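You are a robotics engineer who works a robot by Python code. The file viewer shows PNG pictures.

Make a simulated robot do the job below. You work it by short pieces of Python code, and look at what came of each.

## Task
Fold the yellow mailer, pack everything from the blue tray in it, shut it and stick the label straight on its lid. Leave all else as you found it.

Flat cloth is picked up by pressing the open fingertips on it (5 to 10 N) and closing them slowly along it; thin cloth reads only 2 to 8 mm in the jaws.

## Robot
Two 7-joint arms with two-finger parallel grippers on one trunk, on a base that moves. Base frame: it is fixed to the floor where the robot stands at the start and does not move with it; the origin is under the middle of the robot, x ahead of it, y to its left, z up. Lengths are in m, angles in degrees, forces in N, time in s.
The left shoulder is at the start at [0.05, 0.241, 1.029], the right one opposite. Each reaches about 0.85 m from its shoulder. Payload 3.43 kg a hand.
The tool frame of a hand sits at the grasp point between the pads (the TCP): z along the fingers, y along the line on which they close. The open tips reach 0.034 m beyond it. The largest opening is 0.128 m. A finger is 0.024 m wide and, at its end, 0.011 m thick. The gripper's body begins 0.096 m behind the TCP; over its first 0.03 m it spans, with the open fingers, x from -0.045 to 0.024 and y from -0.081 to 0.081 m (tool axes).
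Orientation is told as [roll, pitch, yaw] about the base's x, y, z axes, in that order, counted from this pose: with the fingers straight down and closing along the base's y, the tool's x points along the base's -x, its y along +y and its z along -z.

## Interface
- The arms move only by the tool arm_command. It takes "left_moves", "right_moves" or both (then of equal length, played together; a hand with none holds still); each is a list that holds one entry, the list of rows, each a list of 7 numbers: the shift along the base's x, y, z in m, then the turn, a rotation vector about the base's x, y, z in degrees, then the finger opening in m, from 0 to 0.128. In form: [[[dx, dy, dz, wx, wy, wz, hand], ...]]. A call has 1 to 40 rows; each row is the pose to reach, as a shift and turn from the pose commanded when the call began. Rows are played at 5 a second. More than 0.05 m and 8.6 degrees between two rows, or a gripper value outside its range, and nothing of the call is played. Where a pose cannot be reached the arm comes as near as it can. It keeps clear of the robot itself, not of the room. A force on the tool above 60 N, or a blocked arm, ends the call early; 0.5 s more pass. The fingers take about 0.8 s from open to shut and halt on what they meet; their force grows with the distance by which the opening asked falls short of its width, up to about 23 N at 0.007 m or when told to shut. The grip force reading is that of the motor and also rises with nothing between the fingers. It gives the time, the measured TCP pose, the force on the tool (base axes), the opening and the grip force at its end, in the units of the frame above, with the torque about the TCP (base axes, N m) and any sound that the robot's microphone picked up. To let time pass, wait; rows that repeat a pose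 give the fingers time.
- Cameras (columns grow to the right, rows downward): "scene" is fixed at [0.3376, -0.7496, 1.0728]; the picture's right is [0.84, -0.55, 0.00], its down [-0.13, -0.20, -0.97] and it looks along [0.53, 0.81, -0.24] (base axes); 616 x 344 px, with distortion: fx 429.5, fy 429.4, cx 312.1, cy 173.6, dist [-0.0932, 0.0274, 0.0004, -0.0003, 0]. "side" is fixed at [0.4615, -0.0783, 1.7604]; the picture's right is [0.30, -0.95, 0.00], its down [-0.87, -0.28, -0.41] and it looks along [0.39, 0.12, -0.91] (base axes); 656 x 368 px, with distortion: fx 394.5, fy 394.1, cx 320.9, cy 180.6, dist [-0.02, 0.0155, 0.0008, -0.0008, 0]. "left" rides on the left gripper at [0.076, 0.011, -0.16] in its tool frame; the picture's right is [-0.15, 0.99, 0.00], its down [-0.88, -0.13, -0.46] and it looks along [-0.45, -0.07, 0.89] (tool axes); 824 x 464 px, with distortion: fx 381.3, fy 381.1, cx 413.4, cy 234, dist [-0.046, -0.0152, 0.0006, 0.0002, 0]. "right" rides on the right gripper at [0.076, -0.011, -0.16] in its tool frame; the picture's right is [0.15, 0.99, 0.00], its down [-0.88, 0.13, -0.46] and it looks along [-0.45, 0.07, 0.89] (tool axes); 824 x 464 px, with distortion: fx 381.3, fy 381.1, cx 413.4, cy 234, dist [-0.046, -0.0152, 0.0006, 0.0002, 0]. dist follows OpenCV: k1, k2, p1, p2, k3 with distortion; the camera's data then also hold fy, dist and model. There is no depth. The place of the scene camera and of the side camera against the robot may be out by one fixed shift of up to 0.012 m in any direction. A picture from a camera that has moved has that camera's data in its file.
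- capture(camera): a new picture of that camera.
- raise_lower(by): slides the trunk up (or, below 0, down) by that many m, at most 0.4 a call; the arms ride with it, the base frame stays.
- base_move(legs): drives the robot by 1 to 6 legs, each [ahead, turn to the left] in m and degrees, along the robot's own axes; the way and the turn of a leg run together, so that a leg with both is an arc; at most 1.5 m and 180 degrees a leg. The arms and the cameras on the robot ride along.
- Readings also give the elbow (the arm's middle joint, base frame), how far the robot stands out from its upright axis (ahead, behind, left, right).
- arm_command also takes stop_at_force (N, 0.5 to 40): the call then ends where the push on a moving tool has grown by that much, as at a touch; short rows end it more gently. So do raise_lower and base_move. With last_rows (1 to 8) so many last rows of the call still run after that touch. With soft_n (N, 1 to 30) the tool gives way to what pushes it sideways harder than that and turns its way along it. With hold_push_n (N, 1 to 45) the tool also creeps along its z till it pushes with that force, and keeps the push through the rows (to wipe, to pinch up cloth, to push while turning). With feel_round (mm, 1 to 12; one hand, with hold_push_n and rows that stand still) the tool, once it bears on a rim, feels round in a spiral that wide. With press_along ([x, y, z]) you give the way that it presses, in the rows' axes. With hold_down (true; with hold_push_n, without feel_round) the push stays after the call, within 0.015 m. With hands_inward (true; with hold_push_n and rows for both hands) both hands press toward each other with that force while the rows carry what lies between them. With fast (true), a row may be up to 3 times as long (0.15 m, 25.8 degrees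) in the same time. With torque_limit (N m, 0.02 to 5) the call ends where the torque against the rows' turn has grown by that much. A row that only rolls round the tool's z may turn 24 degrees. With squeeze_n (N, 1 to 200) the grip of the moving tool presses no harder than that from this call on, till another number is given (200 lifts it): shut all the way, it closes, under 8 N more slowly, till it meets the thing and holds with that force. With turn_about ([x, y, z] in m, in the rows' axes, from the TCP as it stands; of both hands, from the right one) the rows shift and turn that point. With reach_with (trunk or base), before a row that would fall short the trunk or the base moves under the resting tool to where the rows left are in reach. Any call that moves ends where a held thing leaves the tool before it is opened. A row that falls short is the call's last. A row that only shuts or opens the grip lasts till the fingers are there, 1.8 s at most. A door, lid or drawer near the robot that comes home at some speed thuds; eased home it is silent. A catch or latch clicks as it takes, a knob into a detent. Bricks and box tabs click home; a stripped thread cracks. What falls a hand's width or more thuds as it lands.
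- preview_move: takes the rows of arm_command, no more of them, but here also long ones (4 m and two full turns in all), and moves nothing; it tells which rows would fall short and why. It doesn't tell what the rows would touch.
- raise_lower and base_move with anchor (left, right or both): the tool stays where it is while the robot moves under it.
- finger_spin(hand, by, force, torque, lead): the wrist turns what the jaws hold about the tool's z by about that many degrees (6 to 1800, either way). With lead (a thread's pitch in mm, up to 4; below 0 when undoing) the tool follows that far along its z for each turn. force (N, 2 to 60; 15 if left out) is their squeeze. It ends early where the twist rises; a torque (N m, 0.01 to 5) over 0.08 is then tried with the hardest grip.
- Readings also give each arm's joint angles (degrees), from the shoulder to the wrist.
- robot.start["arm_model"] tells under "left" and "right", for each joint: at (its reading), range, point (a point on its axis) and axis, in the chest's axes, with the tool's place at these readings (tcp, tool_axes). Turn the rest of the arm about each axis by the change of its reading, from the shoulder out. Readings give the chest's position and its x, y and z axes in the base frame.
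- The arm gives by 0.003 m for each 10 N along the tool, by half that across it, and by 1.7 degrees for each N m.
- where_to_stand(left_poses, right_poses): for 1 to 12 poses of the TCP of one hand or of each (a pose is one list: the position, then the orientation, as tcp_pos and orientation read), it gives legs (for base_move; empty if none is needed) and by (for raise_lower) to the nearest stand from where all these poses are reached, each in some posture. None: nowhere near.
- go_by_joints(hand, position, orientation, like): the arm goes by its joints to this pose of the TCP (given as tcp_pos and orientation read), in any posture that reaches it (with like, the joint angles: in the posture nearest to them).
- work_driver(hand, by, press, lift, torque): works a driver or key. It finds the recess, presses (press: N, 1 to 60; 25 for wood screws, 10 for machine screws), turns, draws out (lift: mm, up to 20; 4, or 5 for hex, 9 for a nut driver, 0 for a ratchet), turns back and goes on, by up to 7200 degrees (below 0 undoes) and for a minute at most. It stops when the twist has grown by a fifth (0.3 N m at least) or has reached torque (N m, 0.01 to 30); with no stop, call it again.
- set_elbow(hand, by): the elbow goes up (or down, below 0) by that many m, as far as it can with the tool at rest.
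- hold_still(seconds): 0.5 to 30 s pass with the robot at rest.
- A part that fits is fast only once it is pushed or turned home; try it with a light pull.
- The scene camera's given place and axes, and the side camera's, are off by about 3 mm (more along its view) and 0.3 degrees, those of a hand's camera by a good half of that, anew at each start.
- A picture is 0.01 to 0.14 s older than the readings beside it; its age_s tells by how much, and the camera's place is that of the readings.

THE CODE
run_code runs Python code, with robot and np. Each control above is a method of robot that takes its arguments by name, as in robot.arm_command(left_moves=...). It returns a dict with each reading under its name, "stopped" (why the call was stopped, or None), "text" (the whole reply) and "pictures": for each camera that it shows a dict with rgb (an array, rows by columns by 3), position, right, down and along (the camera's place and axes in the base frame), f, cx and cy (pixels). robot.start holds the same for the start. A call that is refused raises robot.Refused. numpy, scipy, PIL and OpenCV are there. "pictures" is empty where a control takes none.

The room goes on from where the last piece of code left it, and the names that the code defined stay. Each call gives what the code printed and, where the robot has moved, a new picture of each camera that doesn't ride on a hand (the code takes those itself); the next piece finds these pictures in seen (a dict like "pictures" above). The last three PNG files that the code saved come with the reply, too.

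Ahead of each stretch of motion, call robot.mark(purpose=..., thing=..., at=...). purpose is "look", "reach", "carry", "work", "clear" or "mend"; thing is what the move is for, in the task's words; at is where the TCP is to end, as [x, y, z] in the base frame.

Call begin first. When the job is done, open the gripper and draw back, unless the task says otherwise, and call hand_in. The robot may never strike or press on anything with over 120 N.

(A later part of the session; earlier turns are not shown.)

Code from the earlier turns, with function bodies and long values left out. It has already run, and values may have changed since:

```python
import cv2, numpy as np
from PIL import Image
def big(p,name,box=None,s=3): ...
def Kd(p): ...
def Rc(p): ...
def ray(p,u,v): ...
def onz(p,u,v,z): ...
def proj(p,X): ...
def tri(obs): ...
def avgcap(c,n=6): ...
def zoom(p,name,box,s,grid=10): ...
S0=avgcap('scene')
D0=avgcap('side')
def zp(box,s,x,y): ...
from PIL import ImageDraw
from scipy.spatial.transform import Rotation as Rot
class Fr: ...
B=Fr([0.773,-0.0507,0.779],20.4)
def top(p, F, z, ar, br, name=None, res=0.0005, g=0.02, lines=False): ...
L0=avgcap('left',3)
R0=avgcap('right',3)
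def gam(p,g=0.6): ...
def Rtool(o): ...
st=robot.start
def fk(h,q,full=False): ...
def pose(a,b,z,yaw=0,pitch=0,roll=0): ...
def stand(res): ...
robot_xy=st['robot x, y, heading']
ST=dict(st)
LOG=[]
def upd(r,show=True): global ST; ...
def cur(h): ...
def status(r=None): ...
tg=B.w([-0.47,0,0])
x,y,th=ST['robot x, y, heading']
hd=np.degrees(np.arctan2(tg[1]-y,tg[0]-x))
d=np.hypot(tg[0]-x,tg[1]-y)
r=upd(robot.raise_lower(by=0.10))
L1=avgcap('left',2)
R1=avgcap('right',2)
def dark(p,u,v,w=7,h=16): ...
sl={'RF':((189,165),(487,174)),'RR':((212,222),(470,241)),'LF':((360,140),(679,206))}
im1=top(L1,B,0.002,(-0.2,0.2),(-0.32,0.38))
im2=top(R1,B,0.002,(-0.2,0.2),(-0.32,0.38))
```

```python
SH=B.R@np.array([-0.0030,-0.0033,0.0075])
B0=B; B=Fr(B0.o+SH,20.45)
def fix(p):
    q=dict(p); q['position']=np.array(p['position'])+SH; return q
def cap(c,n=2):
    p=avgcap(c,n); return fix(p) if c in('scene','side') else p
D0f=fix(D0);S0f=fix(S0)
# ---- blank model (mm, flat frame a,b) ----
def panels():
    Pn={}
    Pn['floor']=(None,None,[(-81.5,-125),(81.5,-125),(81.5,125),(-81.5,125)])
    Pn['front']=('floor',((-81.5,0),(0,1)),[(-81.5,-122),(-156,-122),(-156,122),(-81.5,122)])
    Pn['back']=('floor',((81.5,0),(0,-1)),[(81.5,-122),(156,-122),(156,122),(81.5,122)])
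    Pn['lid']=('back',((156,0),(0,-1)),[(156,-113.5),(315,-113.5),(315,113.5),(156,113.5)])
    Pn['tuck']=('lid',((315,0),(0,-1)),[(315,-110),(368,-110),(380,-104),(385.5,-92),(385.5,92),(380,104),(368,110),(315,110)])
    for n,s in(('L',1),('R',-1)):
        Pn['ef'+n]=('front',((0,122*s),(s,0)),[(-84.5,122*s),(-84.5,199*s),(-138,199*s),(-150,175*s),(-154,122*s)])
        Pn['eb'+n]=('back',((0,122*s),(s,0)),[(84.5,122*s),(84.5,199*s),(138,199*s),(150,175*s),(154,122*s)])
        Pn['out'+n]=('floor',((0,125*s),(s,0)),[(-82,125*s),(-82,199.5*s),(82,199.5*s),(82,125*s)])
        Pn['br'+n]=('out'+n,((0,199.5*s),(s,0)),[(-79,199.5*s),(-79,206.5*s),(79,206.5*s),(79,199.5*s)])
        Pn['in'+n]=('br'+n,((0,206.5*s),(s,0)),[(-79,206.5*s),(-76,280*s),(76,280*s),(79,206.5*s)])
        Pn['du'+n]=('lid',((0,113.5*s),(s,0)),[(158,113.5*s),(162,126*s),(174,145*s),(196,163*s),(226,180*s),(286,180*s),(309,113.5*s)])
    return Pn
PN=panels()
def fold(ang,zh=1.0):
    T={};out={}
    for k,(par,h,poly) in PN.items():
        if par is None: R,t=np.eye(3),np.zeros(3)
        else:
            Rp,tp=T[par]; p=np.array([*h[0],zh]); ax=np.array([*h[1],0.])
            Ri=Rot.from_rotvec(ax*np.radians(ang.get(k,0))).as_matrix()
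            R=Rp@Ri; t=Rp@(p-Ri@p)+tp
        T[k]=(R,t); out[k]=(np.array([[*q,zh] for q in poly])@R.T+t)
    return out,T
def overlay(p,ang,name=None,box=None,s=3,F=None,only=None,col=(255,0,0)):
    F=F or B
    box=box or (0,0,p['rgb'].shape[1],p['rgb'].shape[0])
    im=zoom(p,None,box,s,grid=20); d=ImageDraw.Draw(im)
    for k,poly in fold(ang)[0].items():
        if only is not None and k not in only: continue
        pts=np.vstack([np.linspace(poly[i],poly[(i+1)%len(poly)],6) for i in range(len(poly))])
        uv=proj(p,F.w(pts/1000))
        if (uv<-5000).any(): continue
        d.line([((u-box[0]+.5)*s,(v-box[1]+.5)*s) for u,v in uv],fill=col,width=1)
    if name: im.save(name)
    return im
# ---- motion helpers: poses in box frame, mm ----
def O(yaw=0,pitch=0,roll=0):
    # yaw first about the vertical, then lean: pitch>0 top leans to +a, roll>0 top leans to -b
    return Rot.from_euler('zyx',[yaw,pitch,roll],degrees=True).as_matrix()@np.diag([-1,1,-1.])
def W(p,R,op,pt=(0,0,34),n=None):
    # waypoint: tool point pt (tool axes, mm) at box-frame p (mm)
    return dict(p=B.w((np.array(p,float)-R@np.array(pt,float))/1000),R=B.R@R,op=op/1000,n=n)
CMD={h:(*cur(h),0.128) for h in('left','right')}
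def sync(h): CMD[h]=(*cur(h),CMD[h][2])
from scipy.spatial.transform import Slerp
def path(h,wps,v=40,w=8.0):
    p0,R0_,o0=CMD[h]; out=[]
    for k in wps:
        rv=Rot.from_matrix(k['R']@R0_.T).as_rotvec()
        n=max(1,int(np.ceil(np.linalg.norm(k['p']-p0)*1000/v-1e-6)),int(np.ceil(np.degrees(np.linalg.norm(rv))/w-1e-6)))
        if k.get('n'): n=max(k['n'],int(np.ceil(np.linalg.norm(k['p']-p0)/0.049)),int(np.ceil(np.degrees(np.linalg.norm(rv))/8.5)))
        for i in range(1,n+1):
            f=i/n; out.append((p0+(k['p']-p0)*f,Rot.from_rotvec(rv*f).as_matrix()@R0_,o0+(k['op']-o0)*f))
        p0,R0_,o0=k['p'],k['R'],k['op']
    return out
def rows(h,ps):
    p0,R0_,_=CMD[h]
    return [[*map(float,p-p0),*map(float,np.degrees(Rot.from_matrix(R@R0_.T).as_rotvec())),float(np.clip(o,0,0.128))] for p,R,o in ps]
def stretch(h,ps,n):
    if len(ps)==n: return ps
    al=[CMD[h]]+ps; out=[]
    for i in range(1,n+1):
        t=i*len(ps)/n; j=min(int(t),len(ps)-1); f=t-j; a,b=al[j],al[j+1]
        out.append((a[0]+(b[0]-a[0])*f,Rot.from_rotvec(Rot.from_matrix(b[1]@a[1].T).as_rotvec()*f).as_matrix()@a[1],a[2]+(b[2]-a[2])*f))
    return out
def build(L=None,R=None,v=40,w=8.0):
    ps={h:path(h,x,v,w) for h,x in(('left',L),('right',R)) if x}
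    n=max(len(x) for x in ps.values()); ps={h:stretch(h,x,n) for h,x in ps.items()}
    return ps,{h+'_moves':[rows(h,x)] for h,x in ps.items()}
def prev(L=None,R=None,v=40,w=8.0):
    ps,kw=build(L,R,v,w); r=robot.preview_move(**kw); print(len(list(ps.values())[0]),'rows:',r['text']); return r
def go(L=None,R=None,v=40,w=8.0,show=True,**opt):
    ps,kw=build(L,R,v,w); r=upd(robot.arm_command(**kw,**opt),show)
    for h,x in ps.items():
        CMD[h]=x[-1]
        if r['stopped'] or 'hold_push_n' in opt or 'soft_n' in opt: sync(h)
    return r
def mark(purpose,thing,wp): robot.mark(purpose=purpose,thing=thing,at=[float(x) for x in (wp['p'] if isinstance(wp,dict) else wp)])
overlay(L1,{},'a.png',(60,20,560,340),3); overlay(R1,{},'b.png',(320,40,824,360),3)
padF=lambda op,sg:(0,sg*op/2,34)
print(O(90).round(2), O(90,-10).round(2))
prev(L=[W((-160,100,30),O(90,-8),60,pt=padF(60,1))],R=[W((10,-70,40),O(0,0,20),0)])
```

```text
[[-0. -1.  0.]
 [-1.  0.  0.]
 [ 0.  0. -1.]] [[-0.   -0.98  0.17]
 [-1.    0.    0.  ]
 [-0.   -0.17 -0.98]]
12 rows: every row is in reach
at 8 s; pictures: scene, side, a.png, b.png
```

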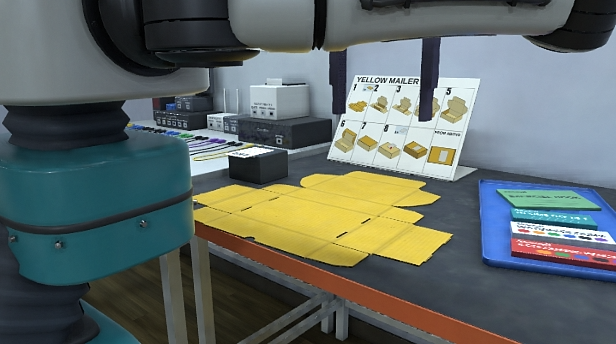

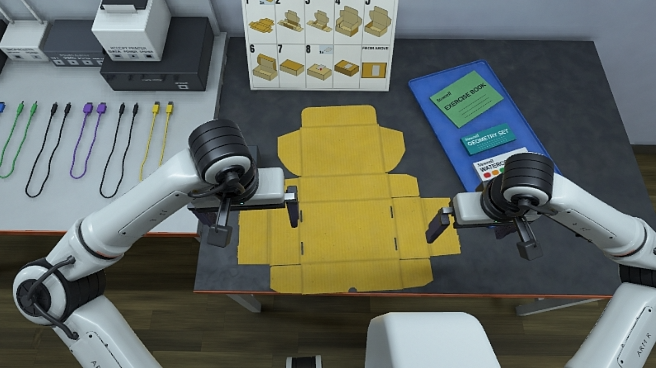

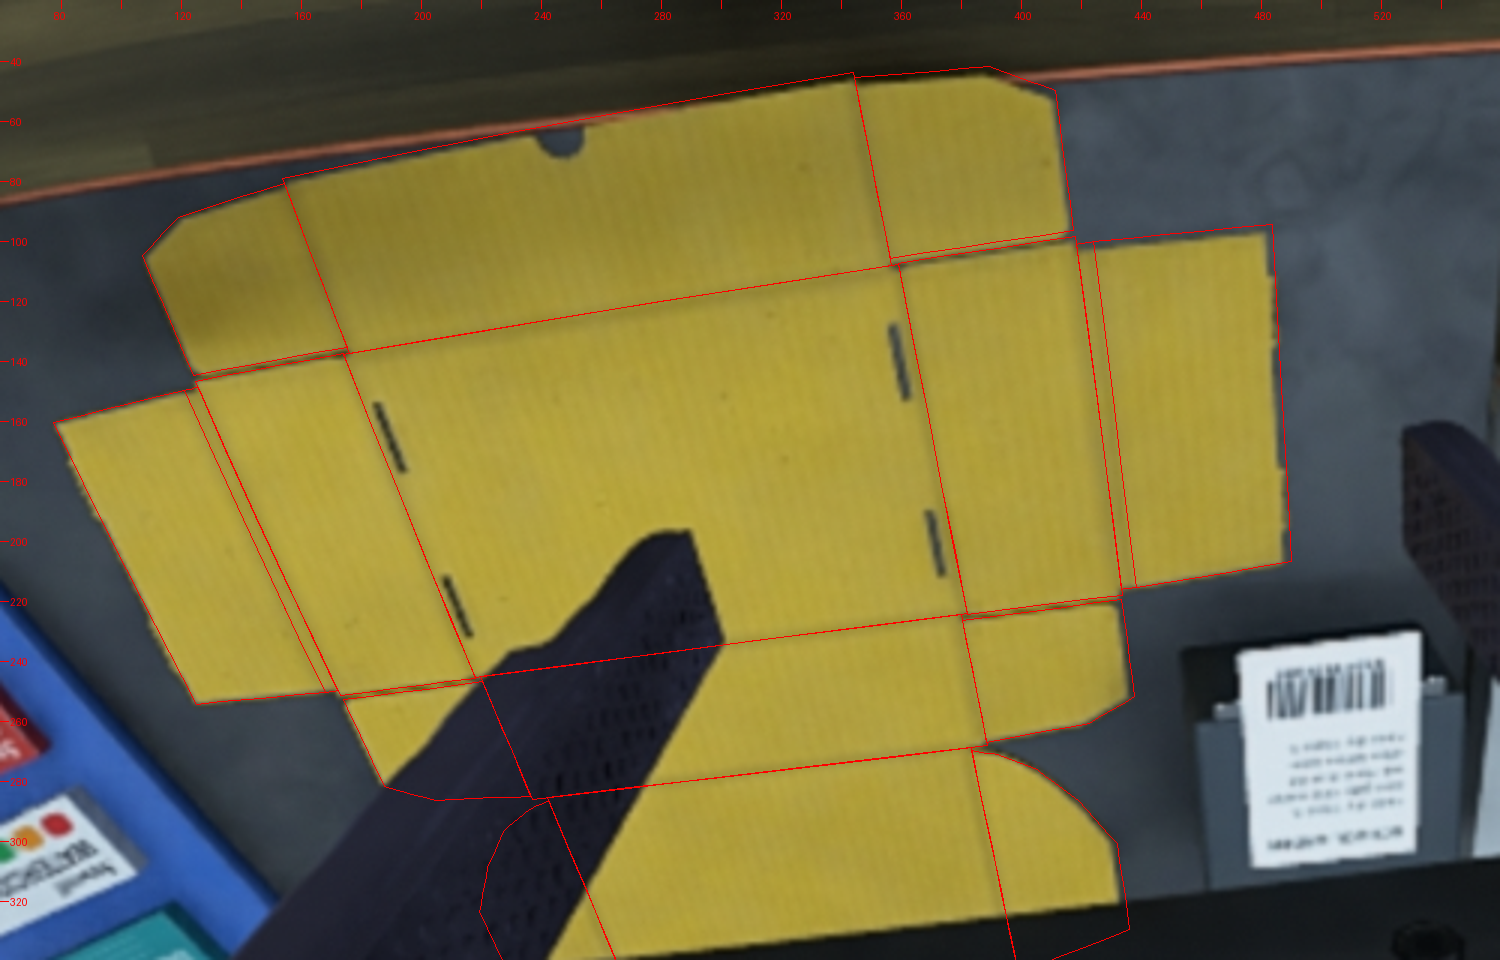

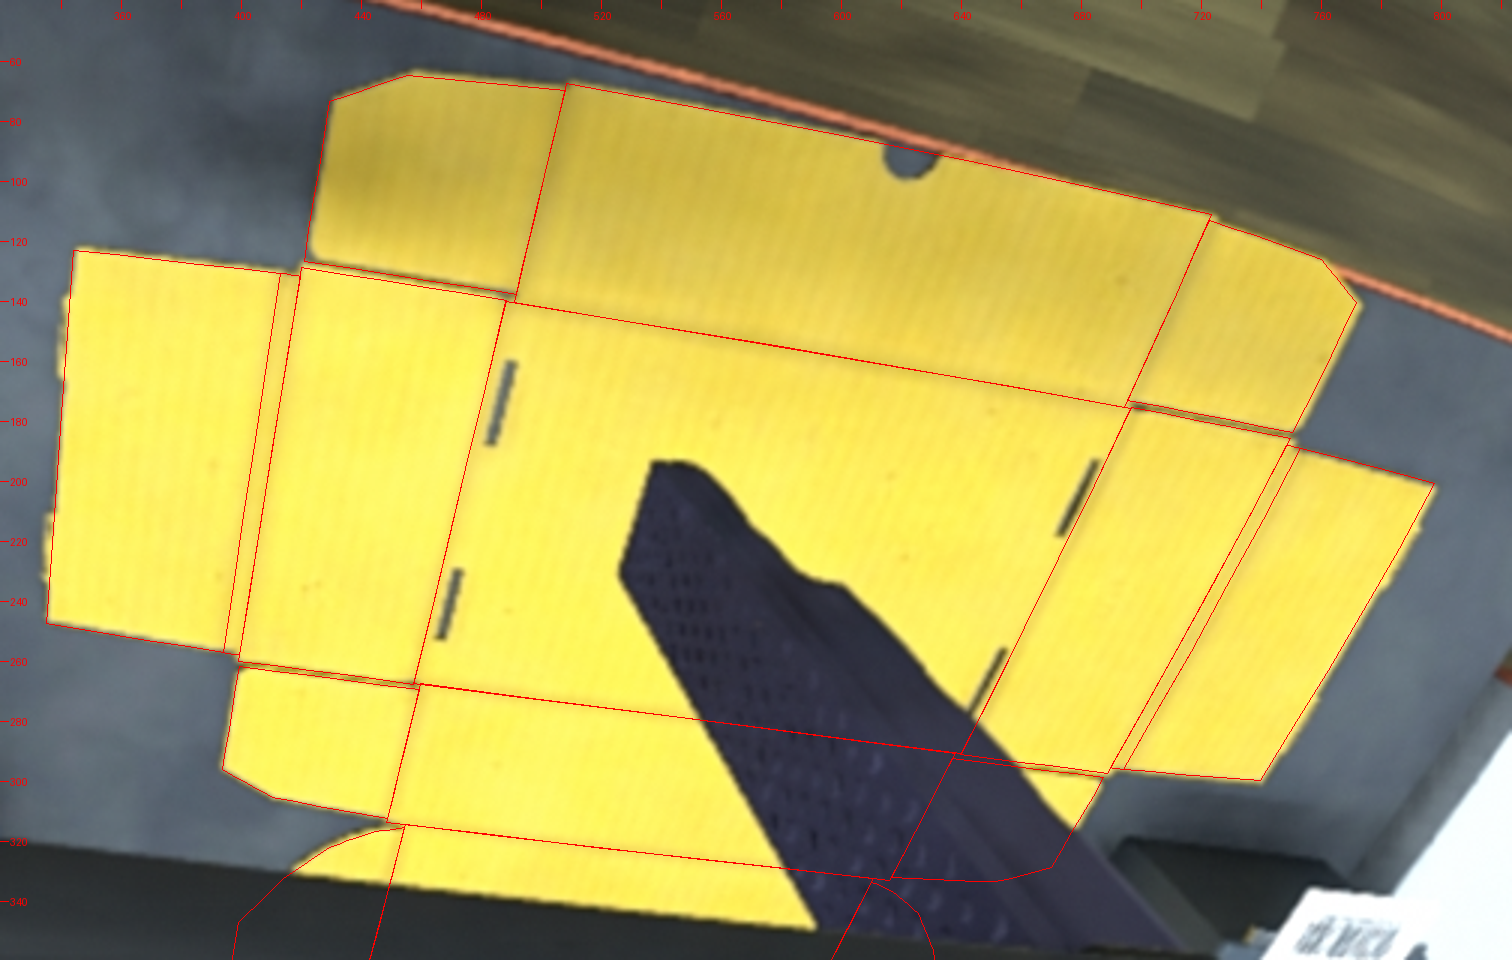

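```python
Rh=O(0,0,25)
wR=W((-10,-70,10),Rh,0); wL=W((-166,105,22),O(90,-10),100,pt=padF(100,1))
print(B.l(wL['p']))
prev(L=[wL],R=[wR])
mark('reach','yellow mailer',wR)
r=go(L=[wL],R=[wR])
L2=cap('left');R2=cap('right')
overlay(L2,{},'a.png',(100,0,824,400),2); overlay(R2,{},'b.png',(100,0,824,400),2)
```

```text
[-0.12266365  0.105       0.06416587]
12 rows: every row is in reach
t 11.6 stopped: None
  > left joints allow a turn about the tool's z of: [180.0, -180.0]
  > right joints allow a turn about the tool's z of: [300.0, -40.0]
  left tcp [-122.4  106.3   63.6] tip [-116.6  106.2   30.1] rpy [-9.9  0.2 90. ] F [-0.6 -0.1 -0.7] M [-0.02 -0.    0.  ] op 0.0997 0.1 q [95.3, 32.1, -105.3, 128.8, -104.5, 78.5, 8.6]
  right tcp [ -8.6 -82.9  41.1] tip [ -8.7 -68.6  10.3] rpy [24.9  0.2 -0.1] F [ 0.1 -0.4  0. ] M [ 0.01 -0.01  0.03] op 0.0001 18.4 q [68.5, 41.8, -77.4, 99.9, -91.5, 70.2, -125.9]
at 12 s; pictures: scene, side, a.png, b.png
```

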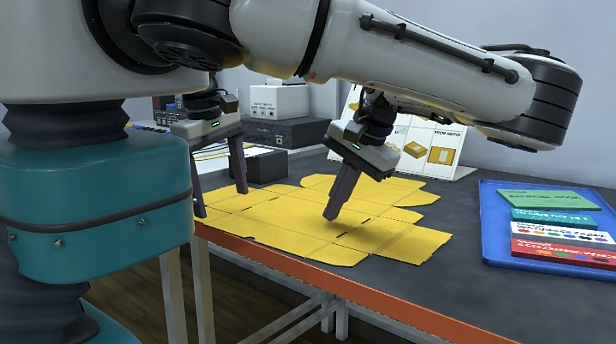

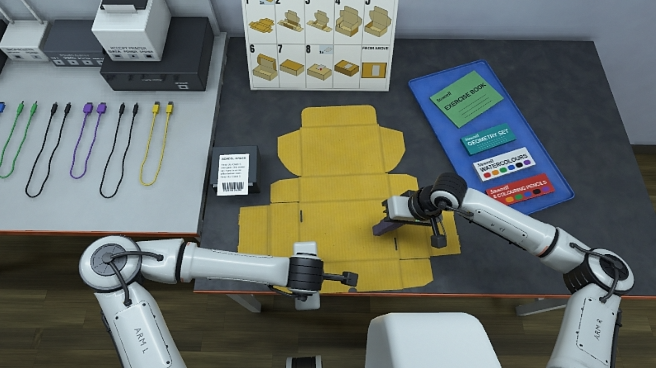

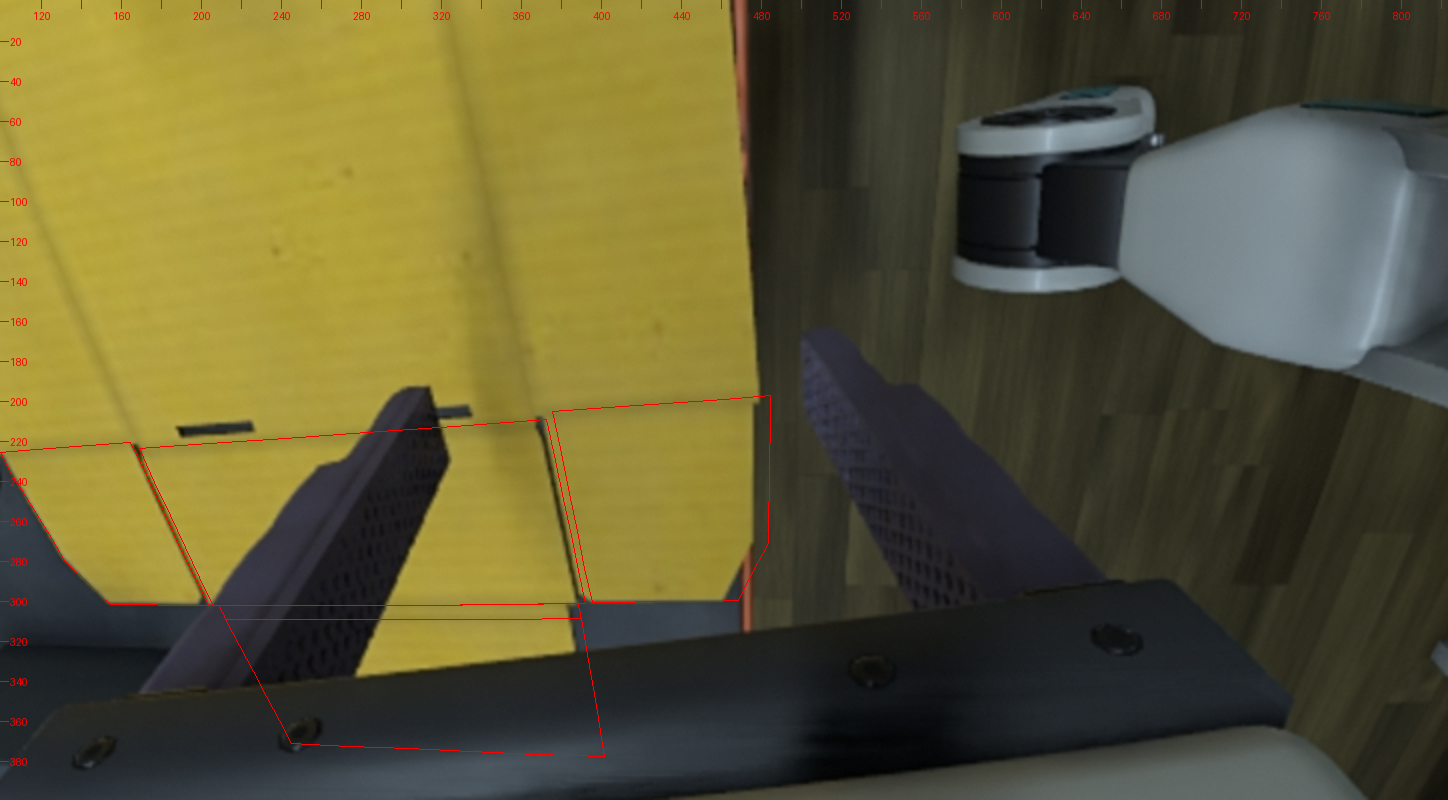

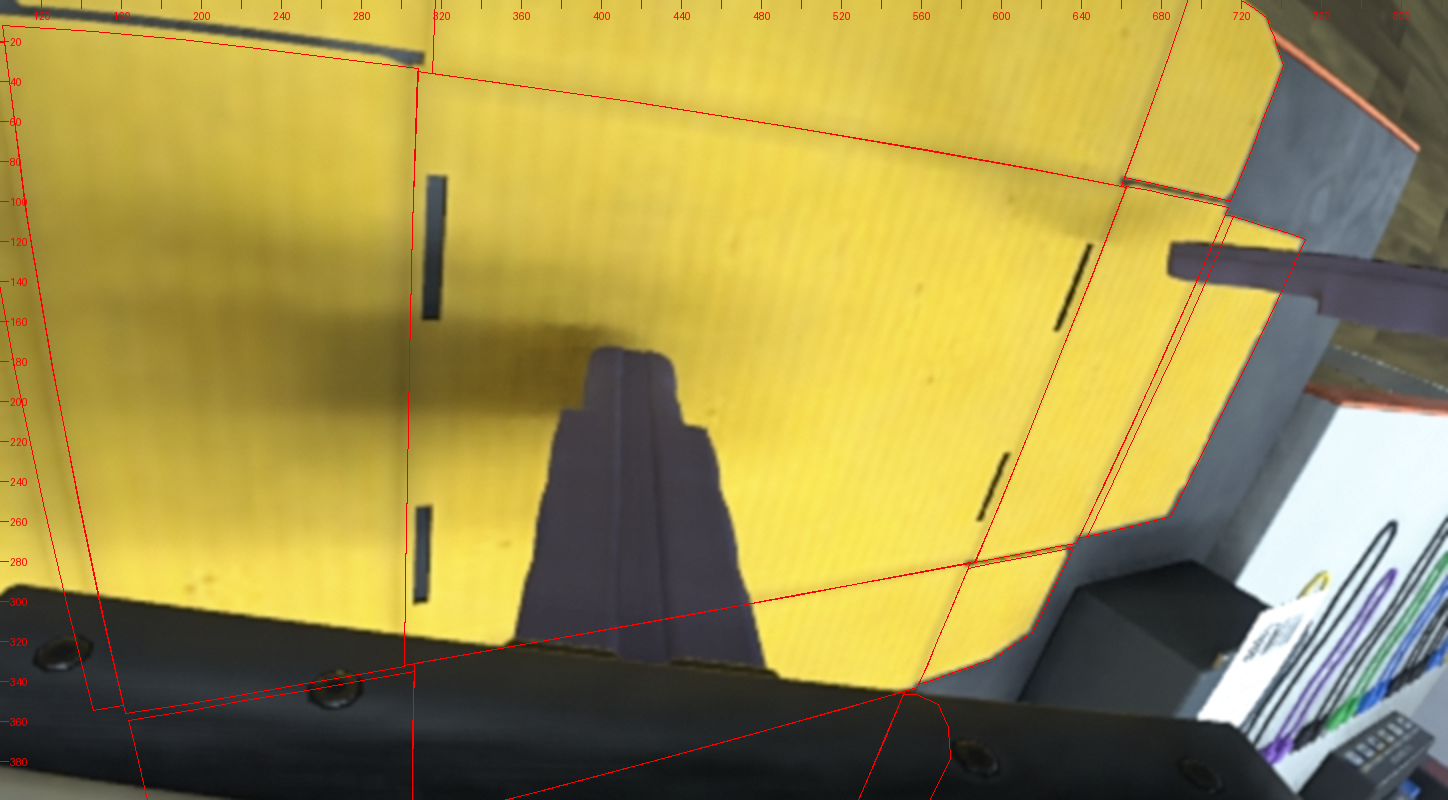

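```python
def press(h,n=15,rows_=4,along=(0,0,-1),show=True):
    o=CMD[h][2]
    r=upd(robot.arm_command(**{h+'_moves':[[[0,0,0,0,0,0,float(o)]]*rows_]},hold_push_n=n,press_along=[float(x) for x in B.R@np.array(along,float)],hold_down=True),show); sync(h); return r
mark('work','yellow mailer',W((-10,-70,5),Rh,0))
r=press('right',15,5)
RL=O(90,-10); pt=padF(100,1)
w1=W((-161,105,-8),RL,100,pt=pt); w2=W((-149,105,-8),RL,100,pt=pt,n=10)
mark('reach','yellow mailer front wall',w2)
go(L=[w1],show=False)
r=go(L=[w2],stop_at_force=2.5)
def toolpt(h,pt):
    p,R=cur(h); return (B.l(p+R@np.array(pt)/1000)*1000).round(1)
print(toolpt('left',pt))
L2=cap('left');R2=cap('right')
overlay(L2,{},'a.png',(300,80,620,340),4,only=[]); overlay(R2,{},'b.png',(100,0,824,400),2)
```

```text
t 12.7 stopped: None
  > right joints allow a turn about the tool's z of: [300.0, -40.0]
  left tcp [-123.9  108.1   63.3] tip [-118.   108.    29.8] rpy [-10.    0.2  90. ] F [ 0.1 -0.6 -0.9] M [ 0.   -0.02  0.01] op 0.0997 0.1 q [95.3, 32.0, -105.4, 128.8, -104.5, 78.5, 8.6]
  right tcp [ -9.  -83.8  30.1] tip [ -9.1 -69.3  -0.7] rpy [25.2  0.1  0.1] F [-3.7 -2.  16.6] M [-0.04  0.17 -0.01] op 0.0001 18.1 q [67.3, 41.7, -77.8, 99.1, -92.2, 69.0, -126.8]
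t 16.1 stopped: stopped in row 10 (left hand): the force on the tool changed by as much as was asked; the commanded pose now lies on the row's line, as far along as the tool got
  > left joints allow a turn about the tool's z of: [180.0, -180.0]
  > stopped in row 10 (left hand): the force on the tool changed by as much as was asked; the commanded pose now lies on the row's line, as far along as the tool got
  left tcp [-109.6  105.2   34.9] tip [-103.7  105.     1.4] rpy [-10.    0.2  90. ] F [-0.2  0.2  1. ] M [-0.    0.05 -0.02] op 0.0997 0.1 q [91.8, 31.3, -107.6, 124.9, -108.6, 76.2, 6.6]
  right tcp [ -8.6 -83.7  30.1] tip [ -8.6 -69.2  -0.7] rpy [25.2 -0.  -0. ] F [-4.  -3.3 14.2] M [-0.04  0.1  -0.01] op 0.0001 17.6 q [67.3, 41.7, -77.7, 99.0, -92.2, 68.9, -126.9]
[-152.9  105.    -7.3]
at 16 s; pictures: scene, side, a.png, b.png
```

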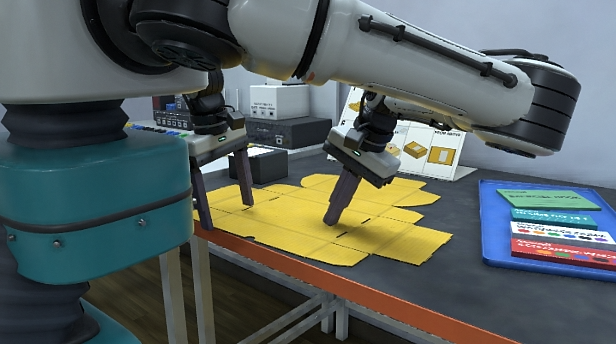

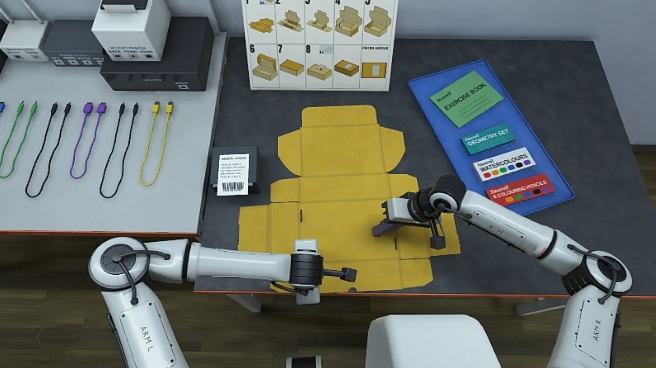

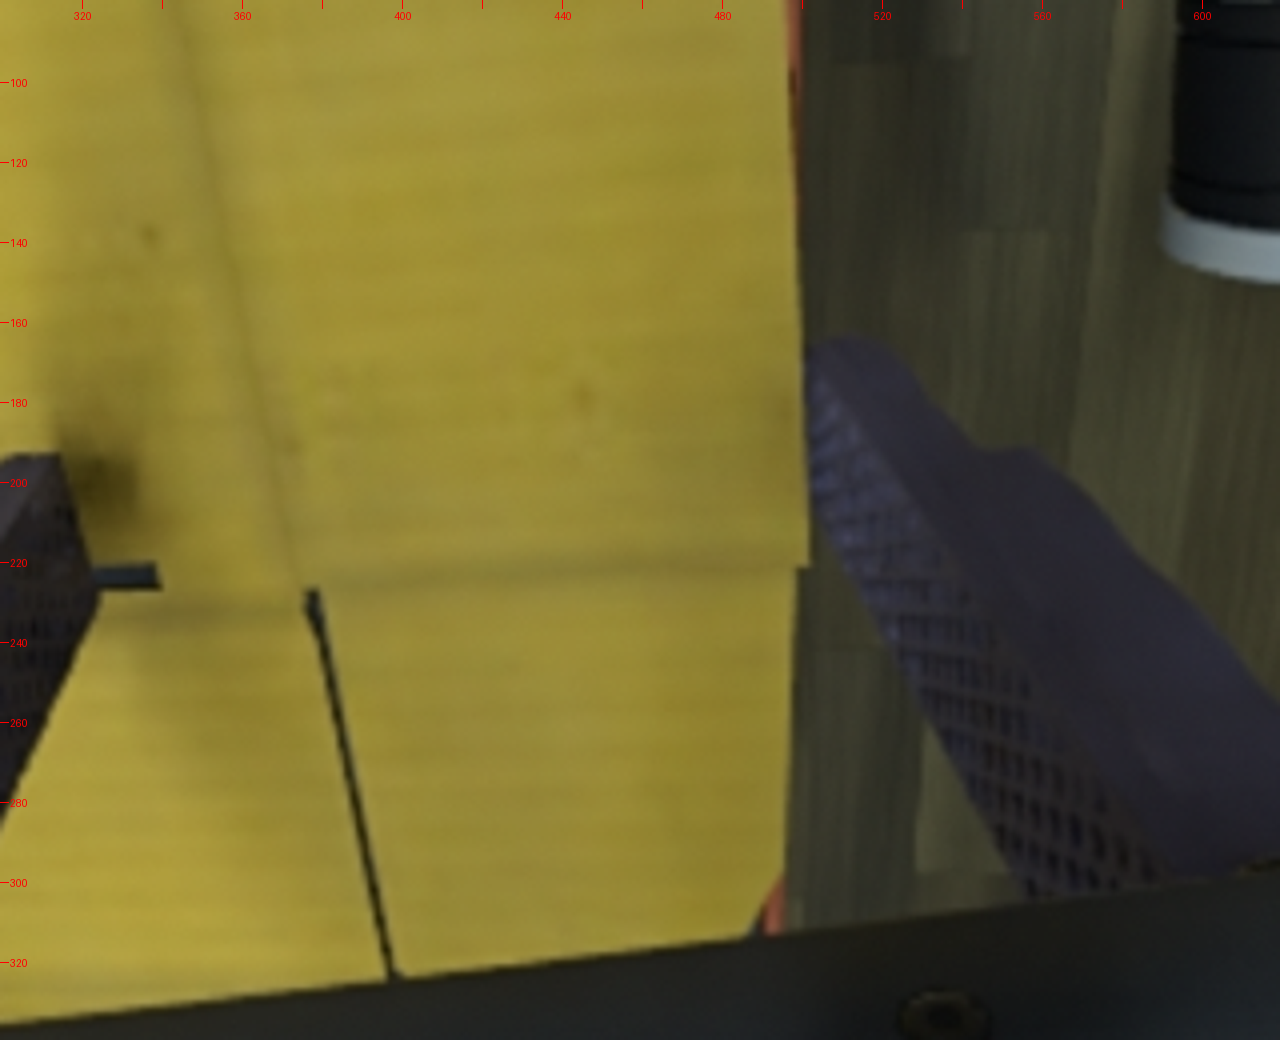

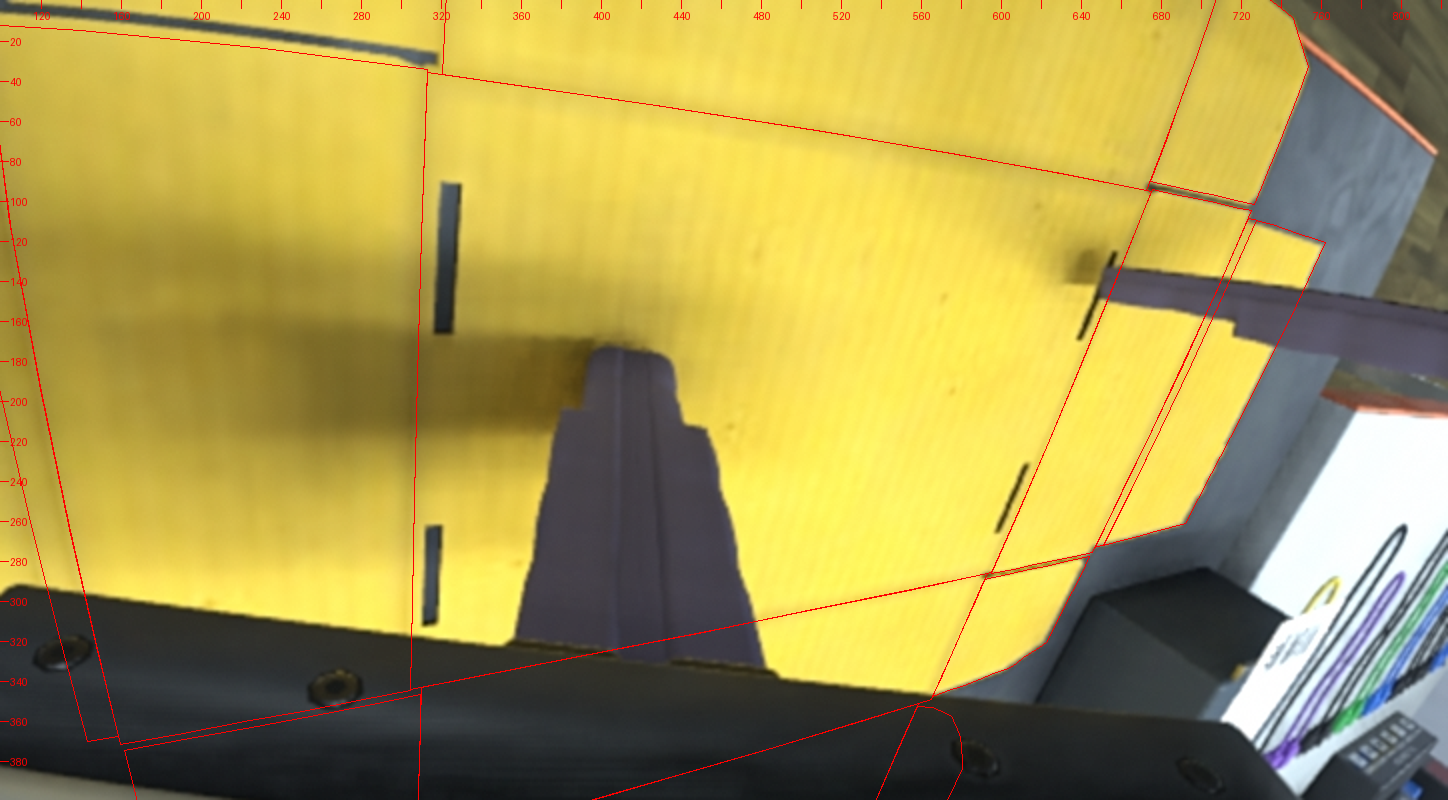

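```python
P0=toolpt('left',pt); zt=RL[:,2]   # finger direction
C0=P0-zt*(( -1-P0[2])/-zt[2])      # contact at board level
print(C0)
H=np.array([-81.0,105,-1.0]); r0=H[0]-C0[0]; s0=np.linalg.norm(C0-P0); print(r0,s0)
def arcF(th,r,s):
    t=np.radians(th); E=H+r*np.array([-np.cos(t),0,np.sin(t)]); return W(E+zt*s,RL,100,pt=pt,n=1)
wps=[arcF(0,r0-1.2,s0)]+[arcF(t,r0-1.5,s0) for t in(3,8,14,21,29,37,45)]
mark('work','yellow mailer front wall',wps[-1])
r=go(L=wps)
r=upd(robot.hold_still(seconds=0.5))
L2=cap('left');R2=cap('right');S=cap('scene')
overlay(L2,{'front':45},'a.png',(100,0,824,400),2); overlay(S,{'front':45},'b.png',(170,130,470,290),5)
```

```text
[-154.01085998  105.           -1.        ]
73.01085997846334 6.397187654880195
t 18.3 stopped: None
  > left joints allow a turn about the tool's z of: [170.0, -170.0]
  left tcp [-85.8 104.8  83.6] tip [-79.9 105.   50.1] rpy [-10.   -0.3  90. ] F [-0.8 -0.2 -0.3] M [-0.01 -0.04  0.03] op 0.0997 0.1 q [96.9, 31.7, -102.3, 121.8, -99.7, 79.9, 1.0]
  right tcp [ -8.6 -83.8  29.7] tip [ -8.5 -69.4  -1.1] rpy [25.2 -0.2 -0. ] F [-1.  -2.5 13.7] M [0.01 0.02 0.  ] op 0.0001 18.1 q [67.3, 41.7, -77.7, 99.1, -92.4, 68.8, -126.8]
t 18.8 stopped: None
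  left tcp [-86.2 104.3  84.8] tip [-80.3 104.5  51.3] rpy [-10.1  -0.3  90. ] F [ 0.2 -0.2 -0.2] M [-0.   -0.03  0.01] op 0.0997 0.0 q [96.9, 31.7, -102.3, 122.0, -99.7, 80.0, 1.1]
  right tcp [ -8.5 -83.8  29.7] tip [ -8.4 -69.3  -1.1] rpy [25.2 -0.2 -0. ] F [-0.5 -2.8 13.9] M [ 0.06  0.04 -0.02] op 0.0001 18.1 q [67.3, 41.7, -77.7, 99.1, -92.4, 68.8, -126.8]
at 19 s; pictures: scene, side, a.png, b.png
```

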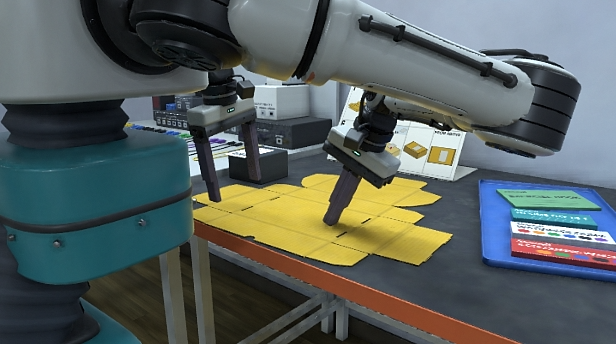

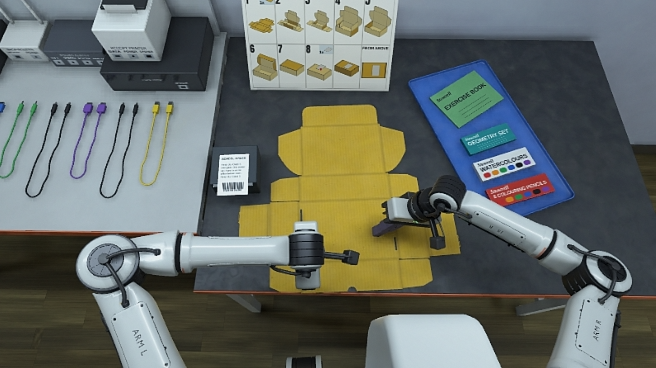

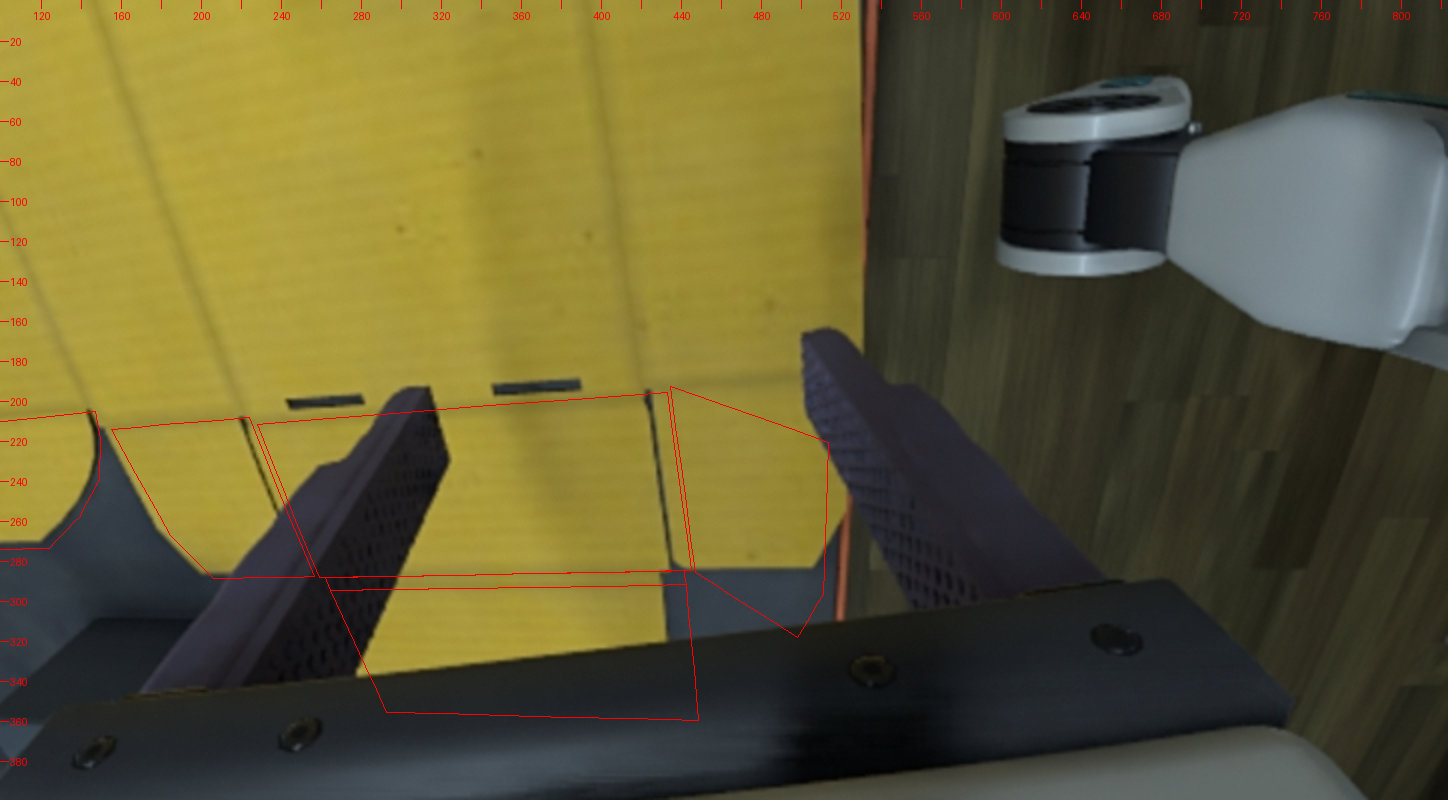

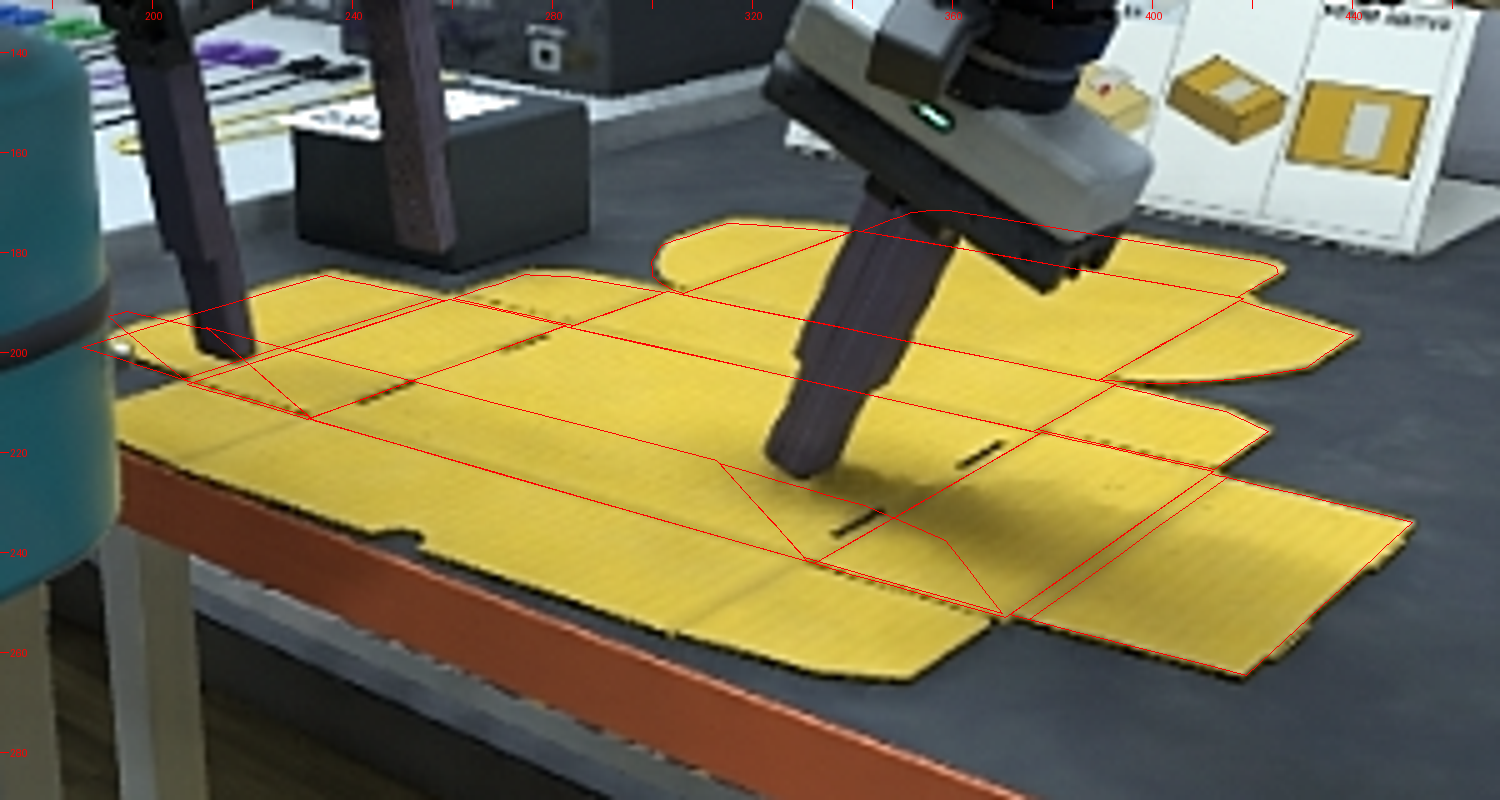

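```python
from scipy.optimize import least_squares
from scipy import ndimage as ndi
SL={'LF':(-43,119),'LR':(43,119),'RF':(-43,-119),'RR':(43,-119)}
def slots(p,F=None,z=1.0,keys=None):
    F=F or B; out={}
    for k,(a,b) in SL.items():
        if keys and k not in keys: continue
        aa=np.arange(-28,28,.25); bb=np.arange(-10,10,.25); A,Bb=np.meshgrid(aa+a,bb+b,indexing='ij')
        uv=proj(p,F.w(np.stack([A,Bb,np.full_like(A,z)],-1).reshape(-1,3)/1000)).reshape(*A.shape,2).astype(np.float32)
        if (uv<0).any() or uv[...,0].max()>p['rgb'].shape[1] or uv[...,1].max()>p['rgb'].shape[0]: continue
        im=cv2.remap(p['rgb'].astype(np.float32),uv[...,0],uv[...,1],cv2.INTER_LINEAR); g=im[...,0]+im[...,1]-im[...,2]*0
        m=g<(np.median(g)+g.min())/2; lab,n=ndi.label(m)
        if n==0: continue
        i=np.argmax(ndi.sum(m,lab,range(1,n+1)))+1; m=lab==i
        la=np.ptp(A[m]); lb=np.ptp(Bb[m])
        if not(28<la<38 and lb<8): continue
        c=np.array([A[m].mean(),Bb[m].mean(),z]); out[k]=(c,proj(p,F.w(c/1000))[0],la,lb)
    return out
for n,p in [('D0',D0f),('L1',L1),('R1',R1),('L2',L2),('R2',R2),('D',cap('side'))]:
    print(n,{k:(v[0][:2].round(1).tolist(),round(v[2],1),round(v[3],1)) for k,v in slots(p).items()})
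S=cap('scene',6)
im=zoom(S,None,(310,200,360,235),24,grid=0); d=ImageDraw.Draw(im)
p,R=cur('right')
for x in(-12,12):
  for y in(-11,11):
    for z in (34,):
        u,v=proj(S,p+R@np.array([x,y,z])/1000)[0]; X=(u-310+.5)*24;Y=(v-200+.5)*24; d.ellipse([X-4,Y-4,X+4,Y+4],fill=(255,0,0))
im.save('a.png')
zoom(R2,'b.png',(370,150,470,230),12)
```

```text
D0 {'LF': ([-41.3, 118.8], np.float64(32.5), np.float64(4.5)), 'LR': ([43.7, 118.8], np.float64(32.2), np.float64(5.0)), 'RF': ([-42.8, -119.9], np.float64(31.5), np.float64(4.2)), 'RR': ([42.2, -120.0], np.float64(31.5), np.float64(4.5))}
L1 {'LF': ([-40.9, 117.3], np.float64(32.0), np.float64(4.5)), 'LR': ([44.0, 117.0], np.float64(32.5), np.float64(4.5)), 'RF': ([-42.0, -119.0], np.float64(32.5), np.float64(4.5)), 'RR': ([43.4, -119.4], np.float64(32.2), np.float64(4.5))}
R1 {'LF': ([-42.1, 121.0], np.float64(32.5), np.float64(4.5)), 'RF': ([-43.7, -117.7], np.float64(33.2), np.float64(4.8)), 'RR': ([42.9, -118.2], np.float64(32.8), np.float64(4.5))}
L2 {'LF': ([-35.8, 119.5], np.float64(32.2), np.float64(4.5))}
R2 {'LF': ([-40.8, 116.9], np.float64(32.8), np.float64(4.2)), 'LR': ([44.5, 115.5], np.float64(32.0), np.float64(4.2)), 'RF': ([-41.7, -119.3], np.float64(33.2), np.float64(4.5)), 'RR': ([42.1, -120.4], np.float64(32.8), np.float64(4.5))}
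D {'LR': ([45.9, 118.8], np.float64(31.5), np.float64(5.5))}
at 19 s; pictures: a.png, b.png
```

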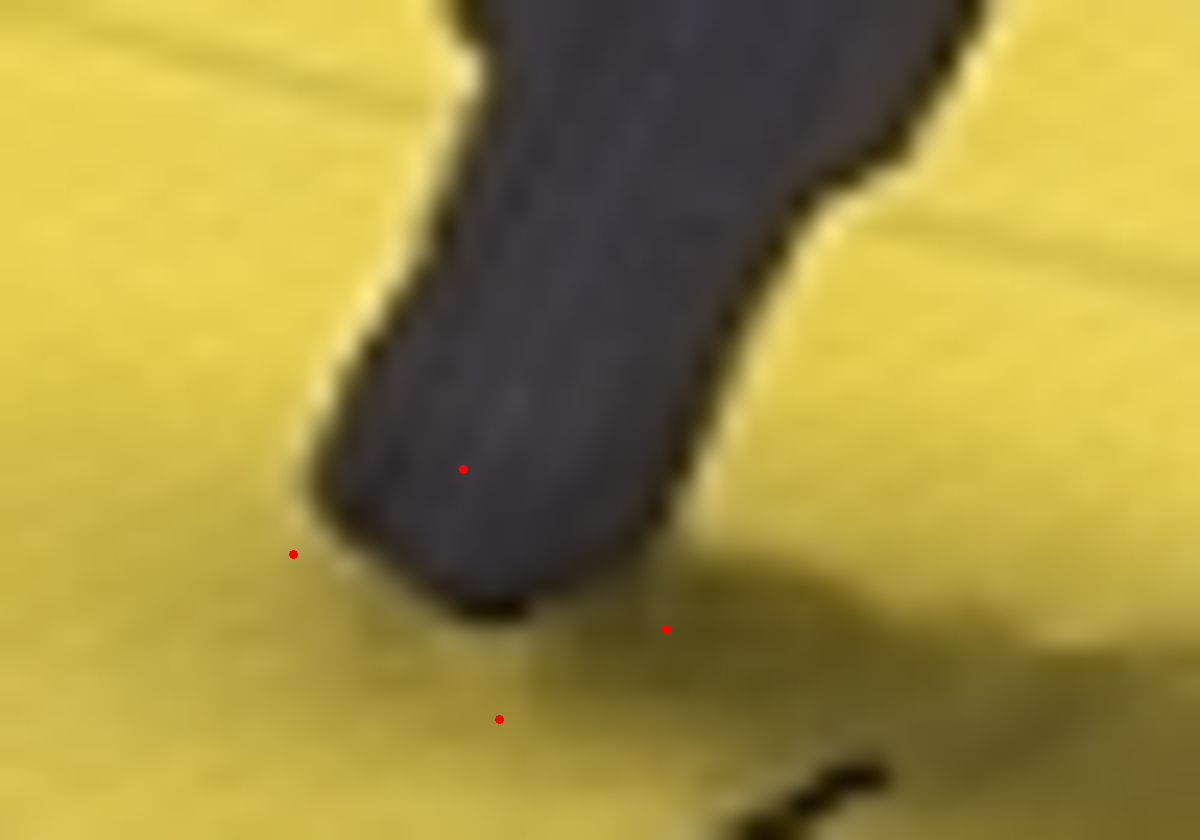

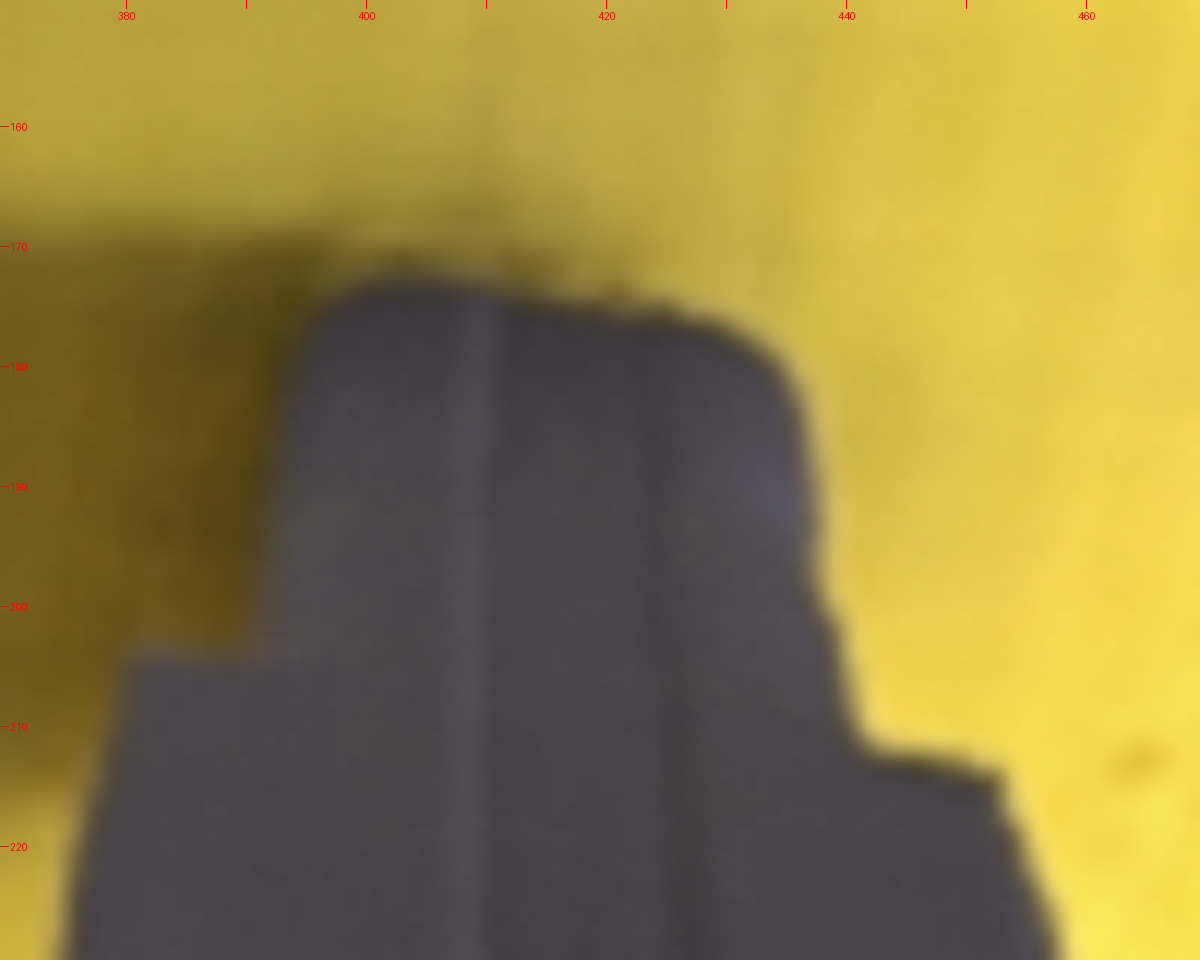

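```python
def shiftrows(h,d,n,still=0):
    d=B.R@np.array(d,float)/1000; o=float(CMD[h][2])
    return [[[*map(float,d*min(i,n)/n),0,0,0,o] for i in range(1,n+1+still)]]
mark('mend','yellow mailer',cur('right')[0]+B.R@np.array([-0.02,0,0]))
r=upd(robot.arm_command(right_moves=shiftrows('right',(-21,0,0),4),hold_push_n=15,press_along=[0,0,-1],hold_down=True)); sync('right')
L2=cap('left');R2=cap('right');S=cap('scene');D=cap('side')
F=Fr(B.w([-0.02,0,0]),B.yaw)
for n,p in [('L2',L2),('R2',R2),('D',D)]:
    print(n,{k:(v[0][:2].round(1).tolist()) for k,v in slots(p,F).items()})
overlay(L2,{},'a.png',(100,0,824,400),2,F=F); overlay(R2,{},'b.png',(100,0,824,400),2,F=F)
```

```text
t 20.0 stopped: None
  > right joints allow a turn about the tool's z of: [300.0, -40.0]
  left tcp [-85.9 104.5  84.5] tip [-80.  104.7  51. ] rpy [-10.   -0.3  90. ] F [0.  0.4 0.1] M [-0.02  0.01  0.01] op 0.0997 0.0 q [96.9, 31.7, -102.3, 122.0, -99.7, 79.9, 1.1]
  right tcp [-25.8 -83.3  30.3] tip [-25.2 -68.7  -0.4] rpy [25.5 -1.  -0.2] F [ 5.5  1.6 13.4] M [ 0.07 -0.2  -0.06] op 0.0001 18.1 q [66.3, 44.1, -78.0, 104.6, -94.6, 67.3, -123.5]
L2 {'LF': [-29.3, 121.7]}
R2 {'LF': [-31.7, 119.9], 'LR': [54.3, 117.3], 'RF': [-36.4, -117.0], 'RR': [48.6, -119.2]}
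D {}
at 20 s; pictures: scene, side, a.png, b.png
```

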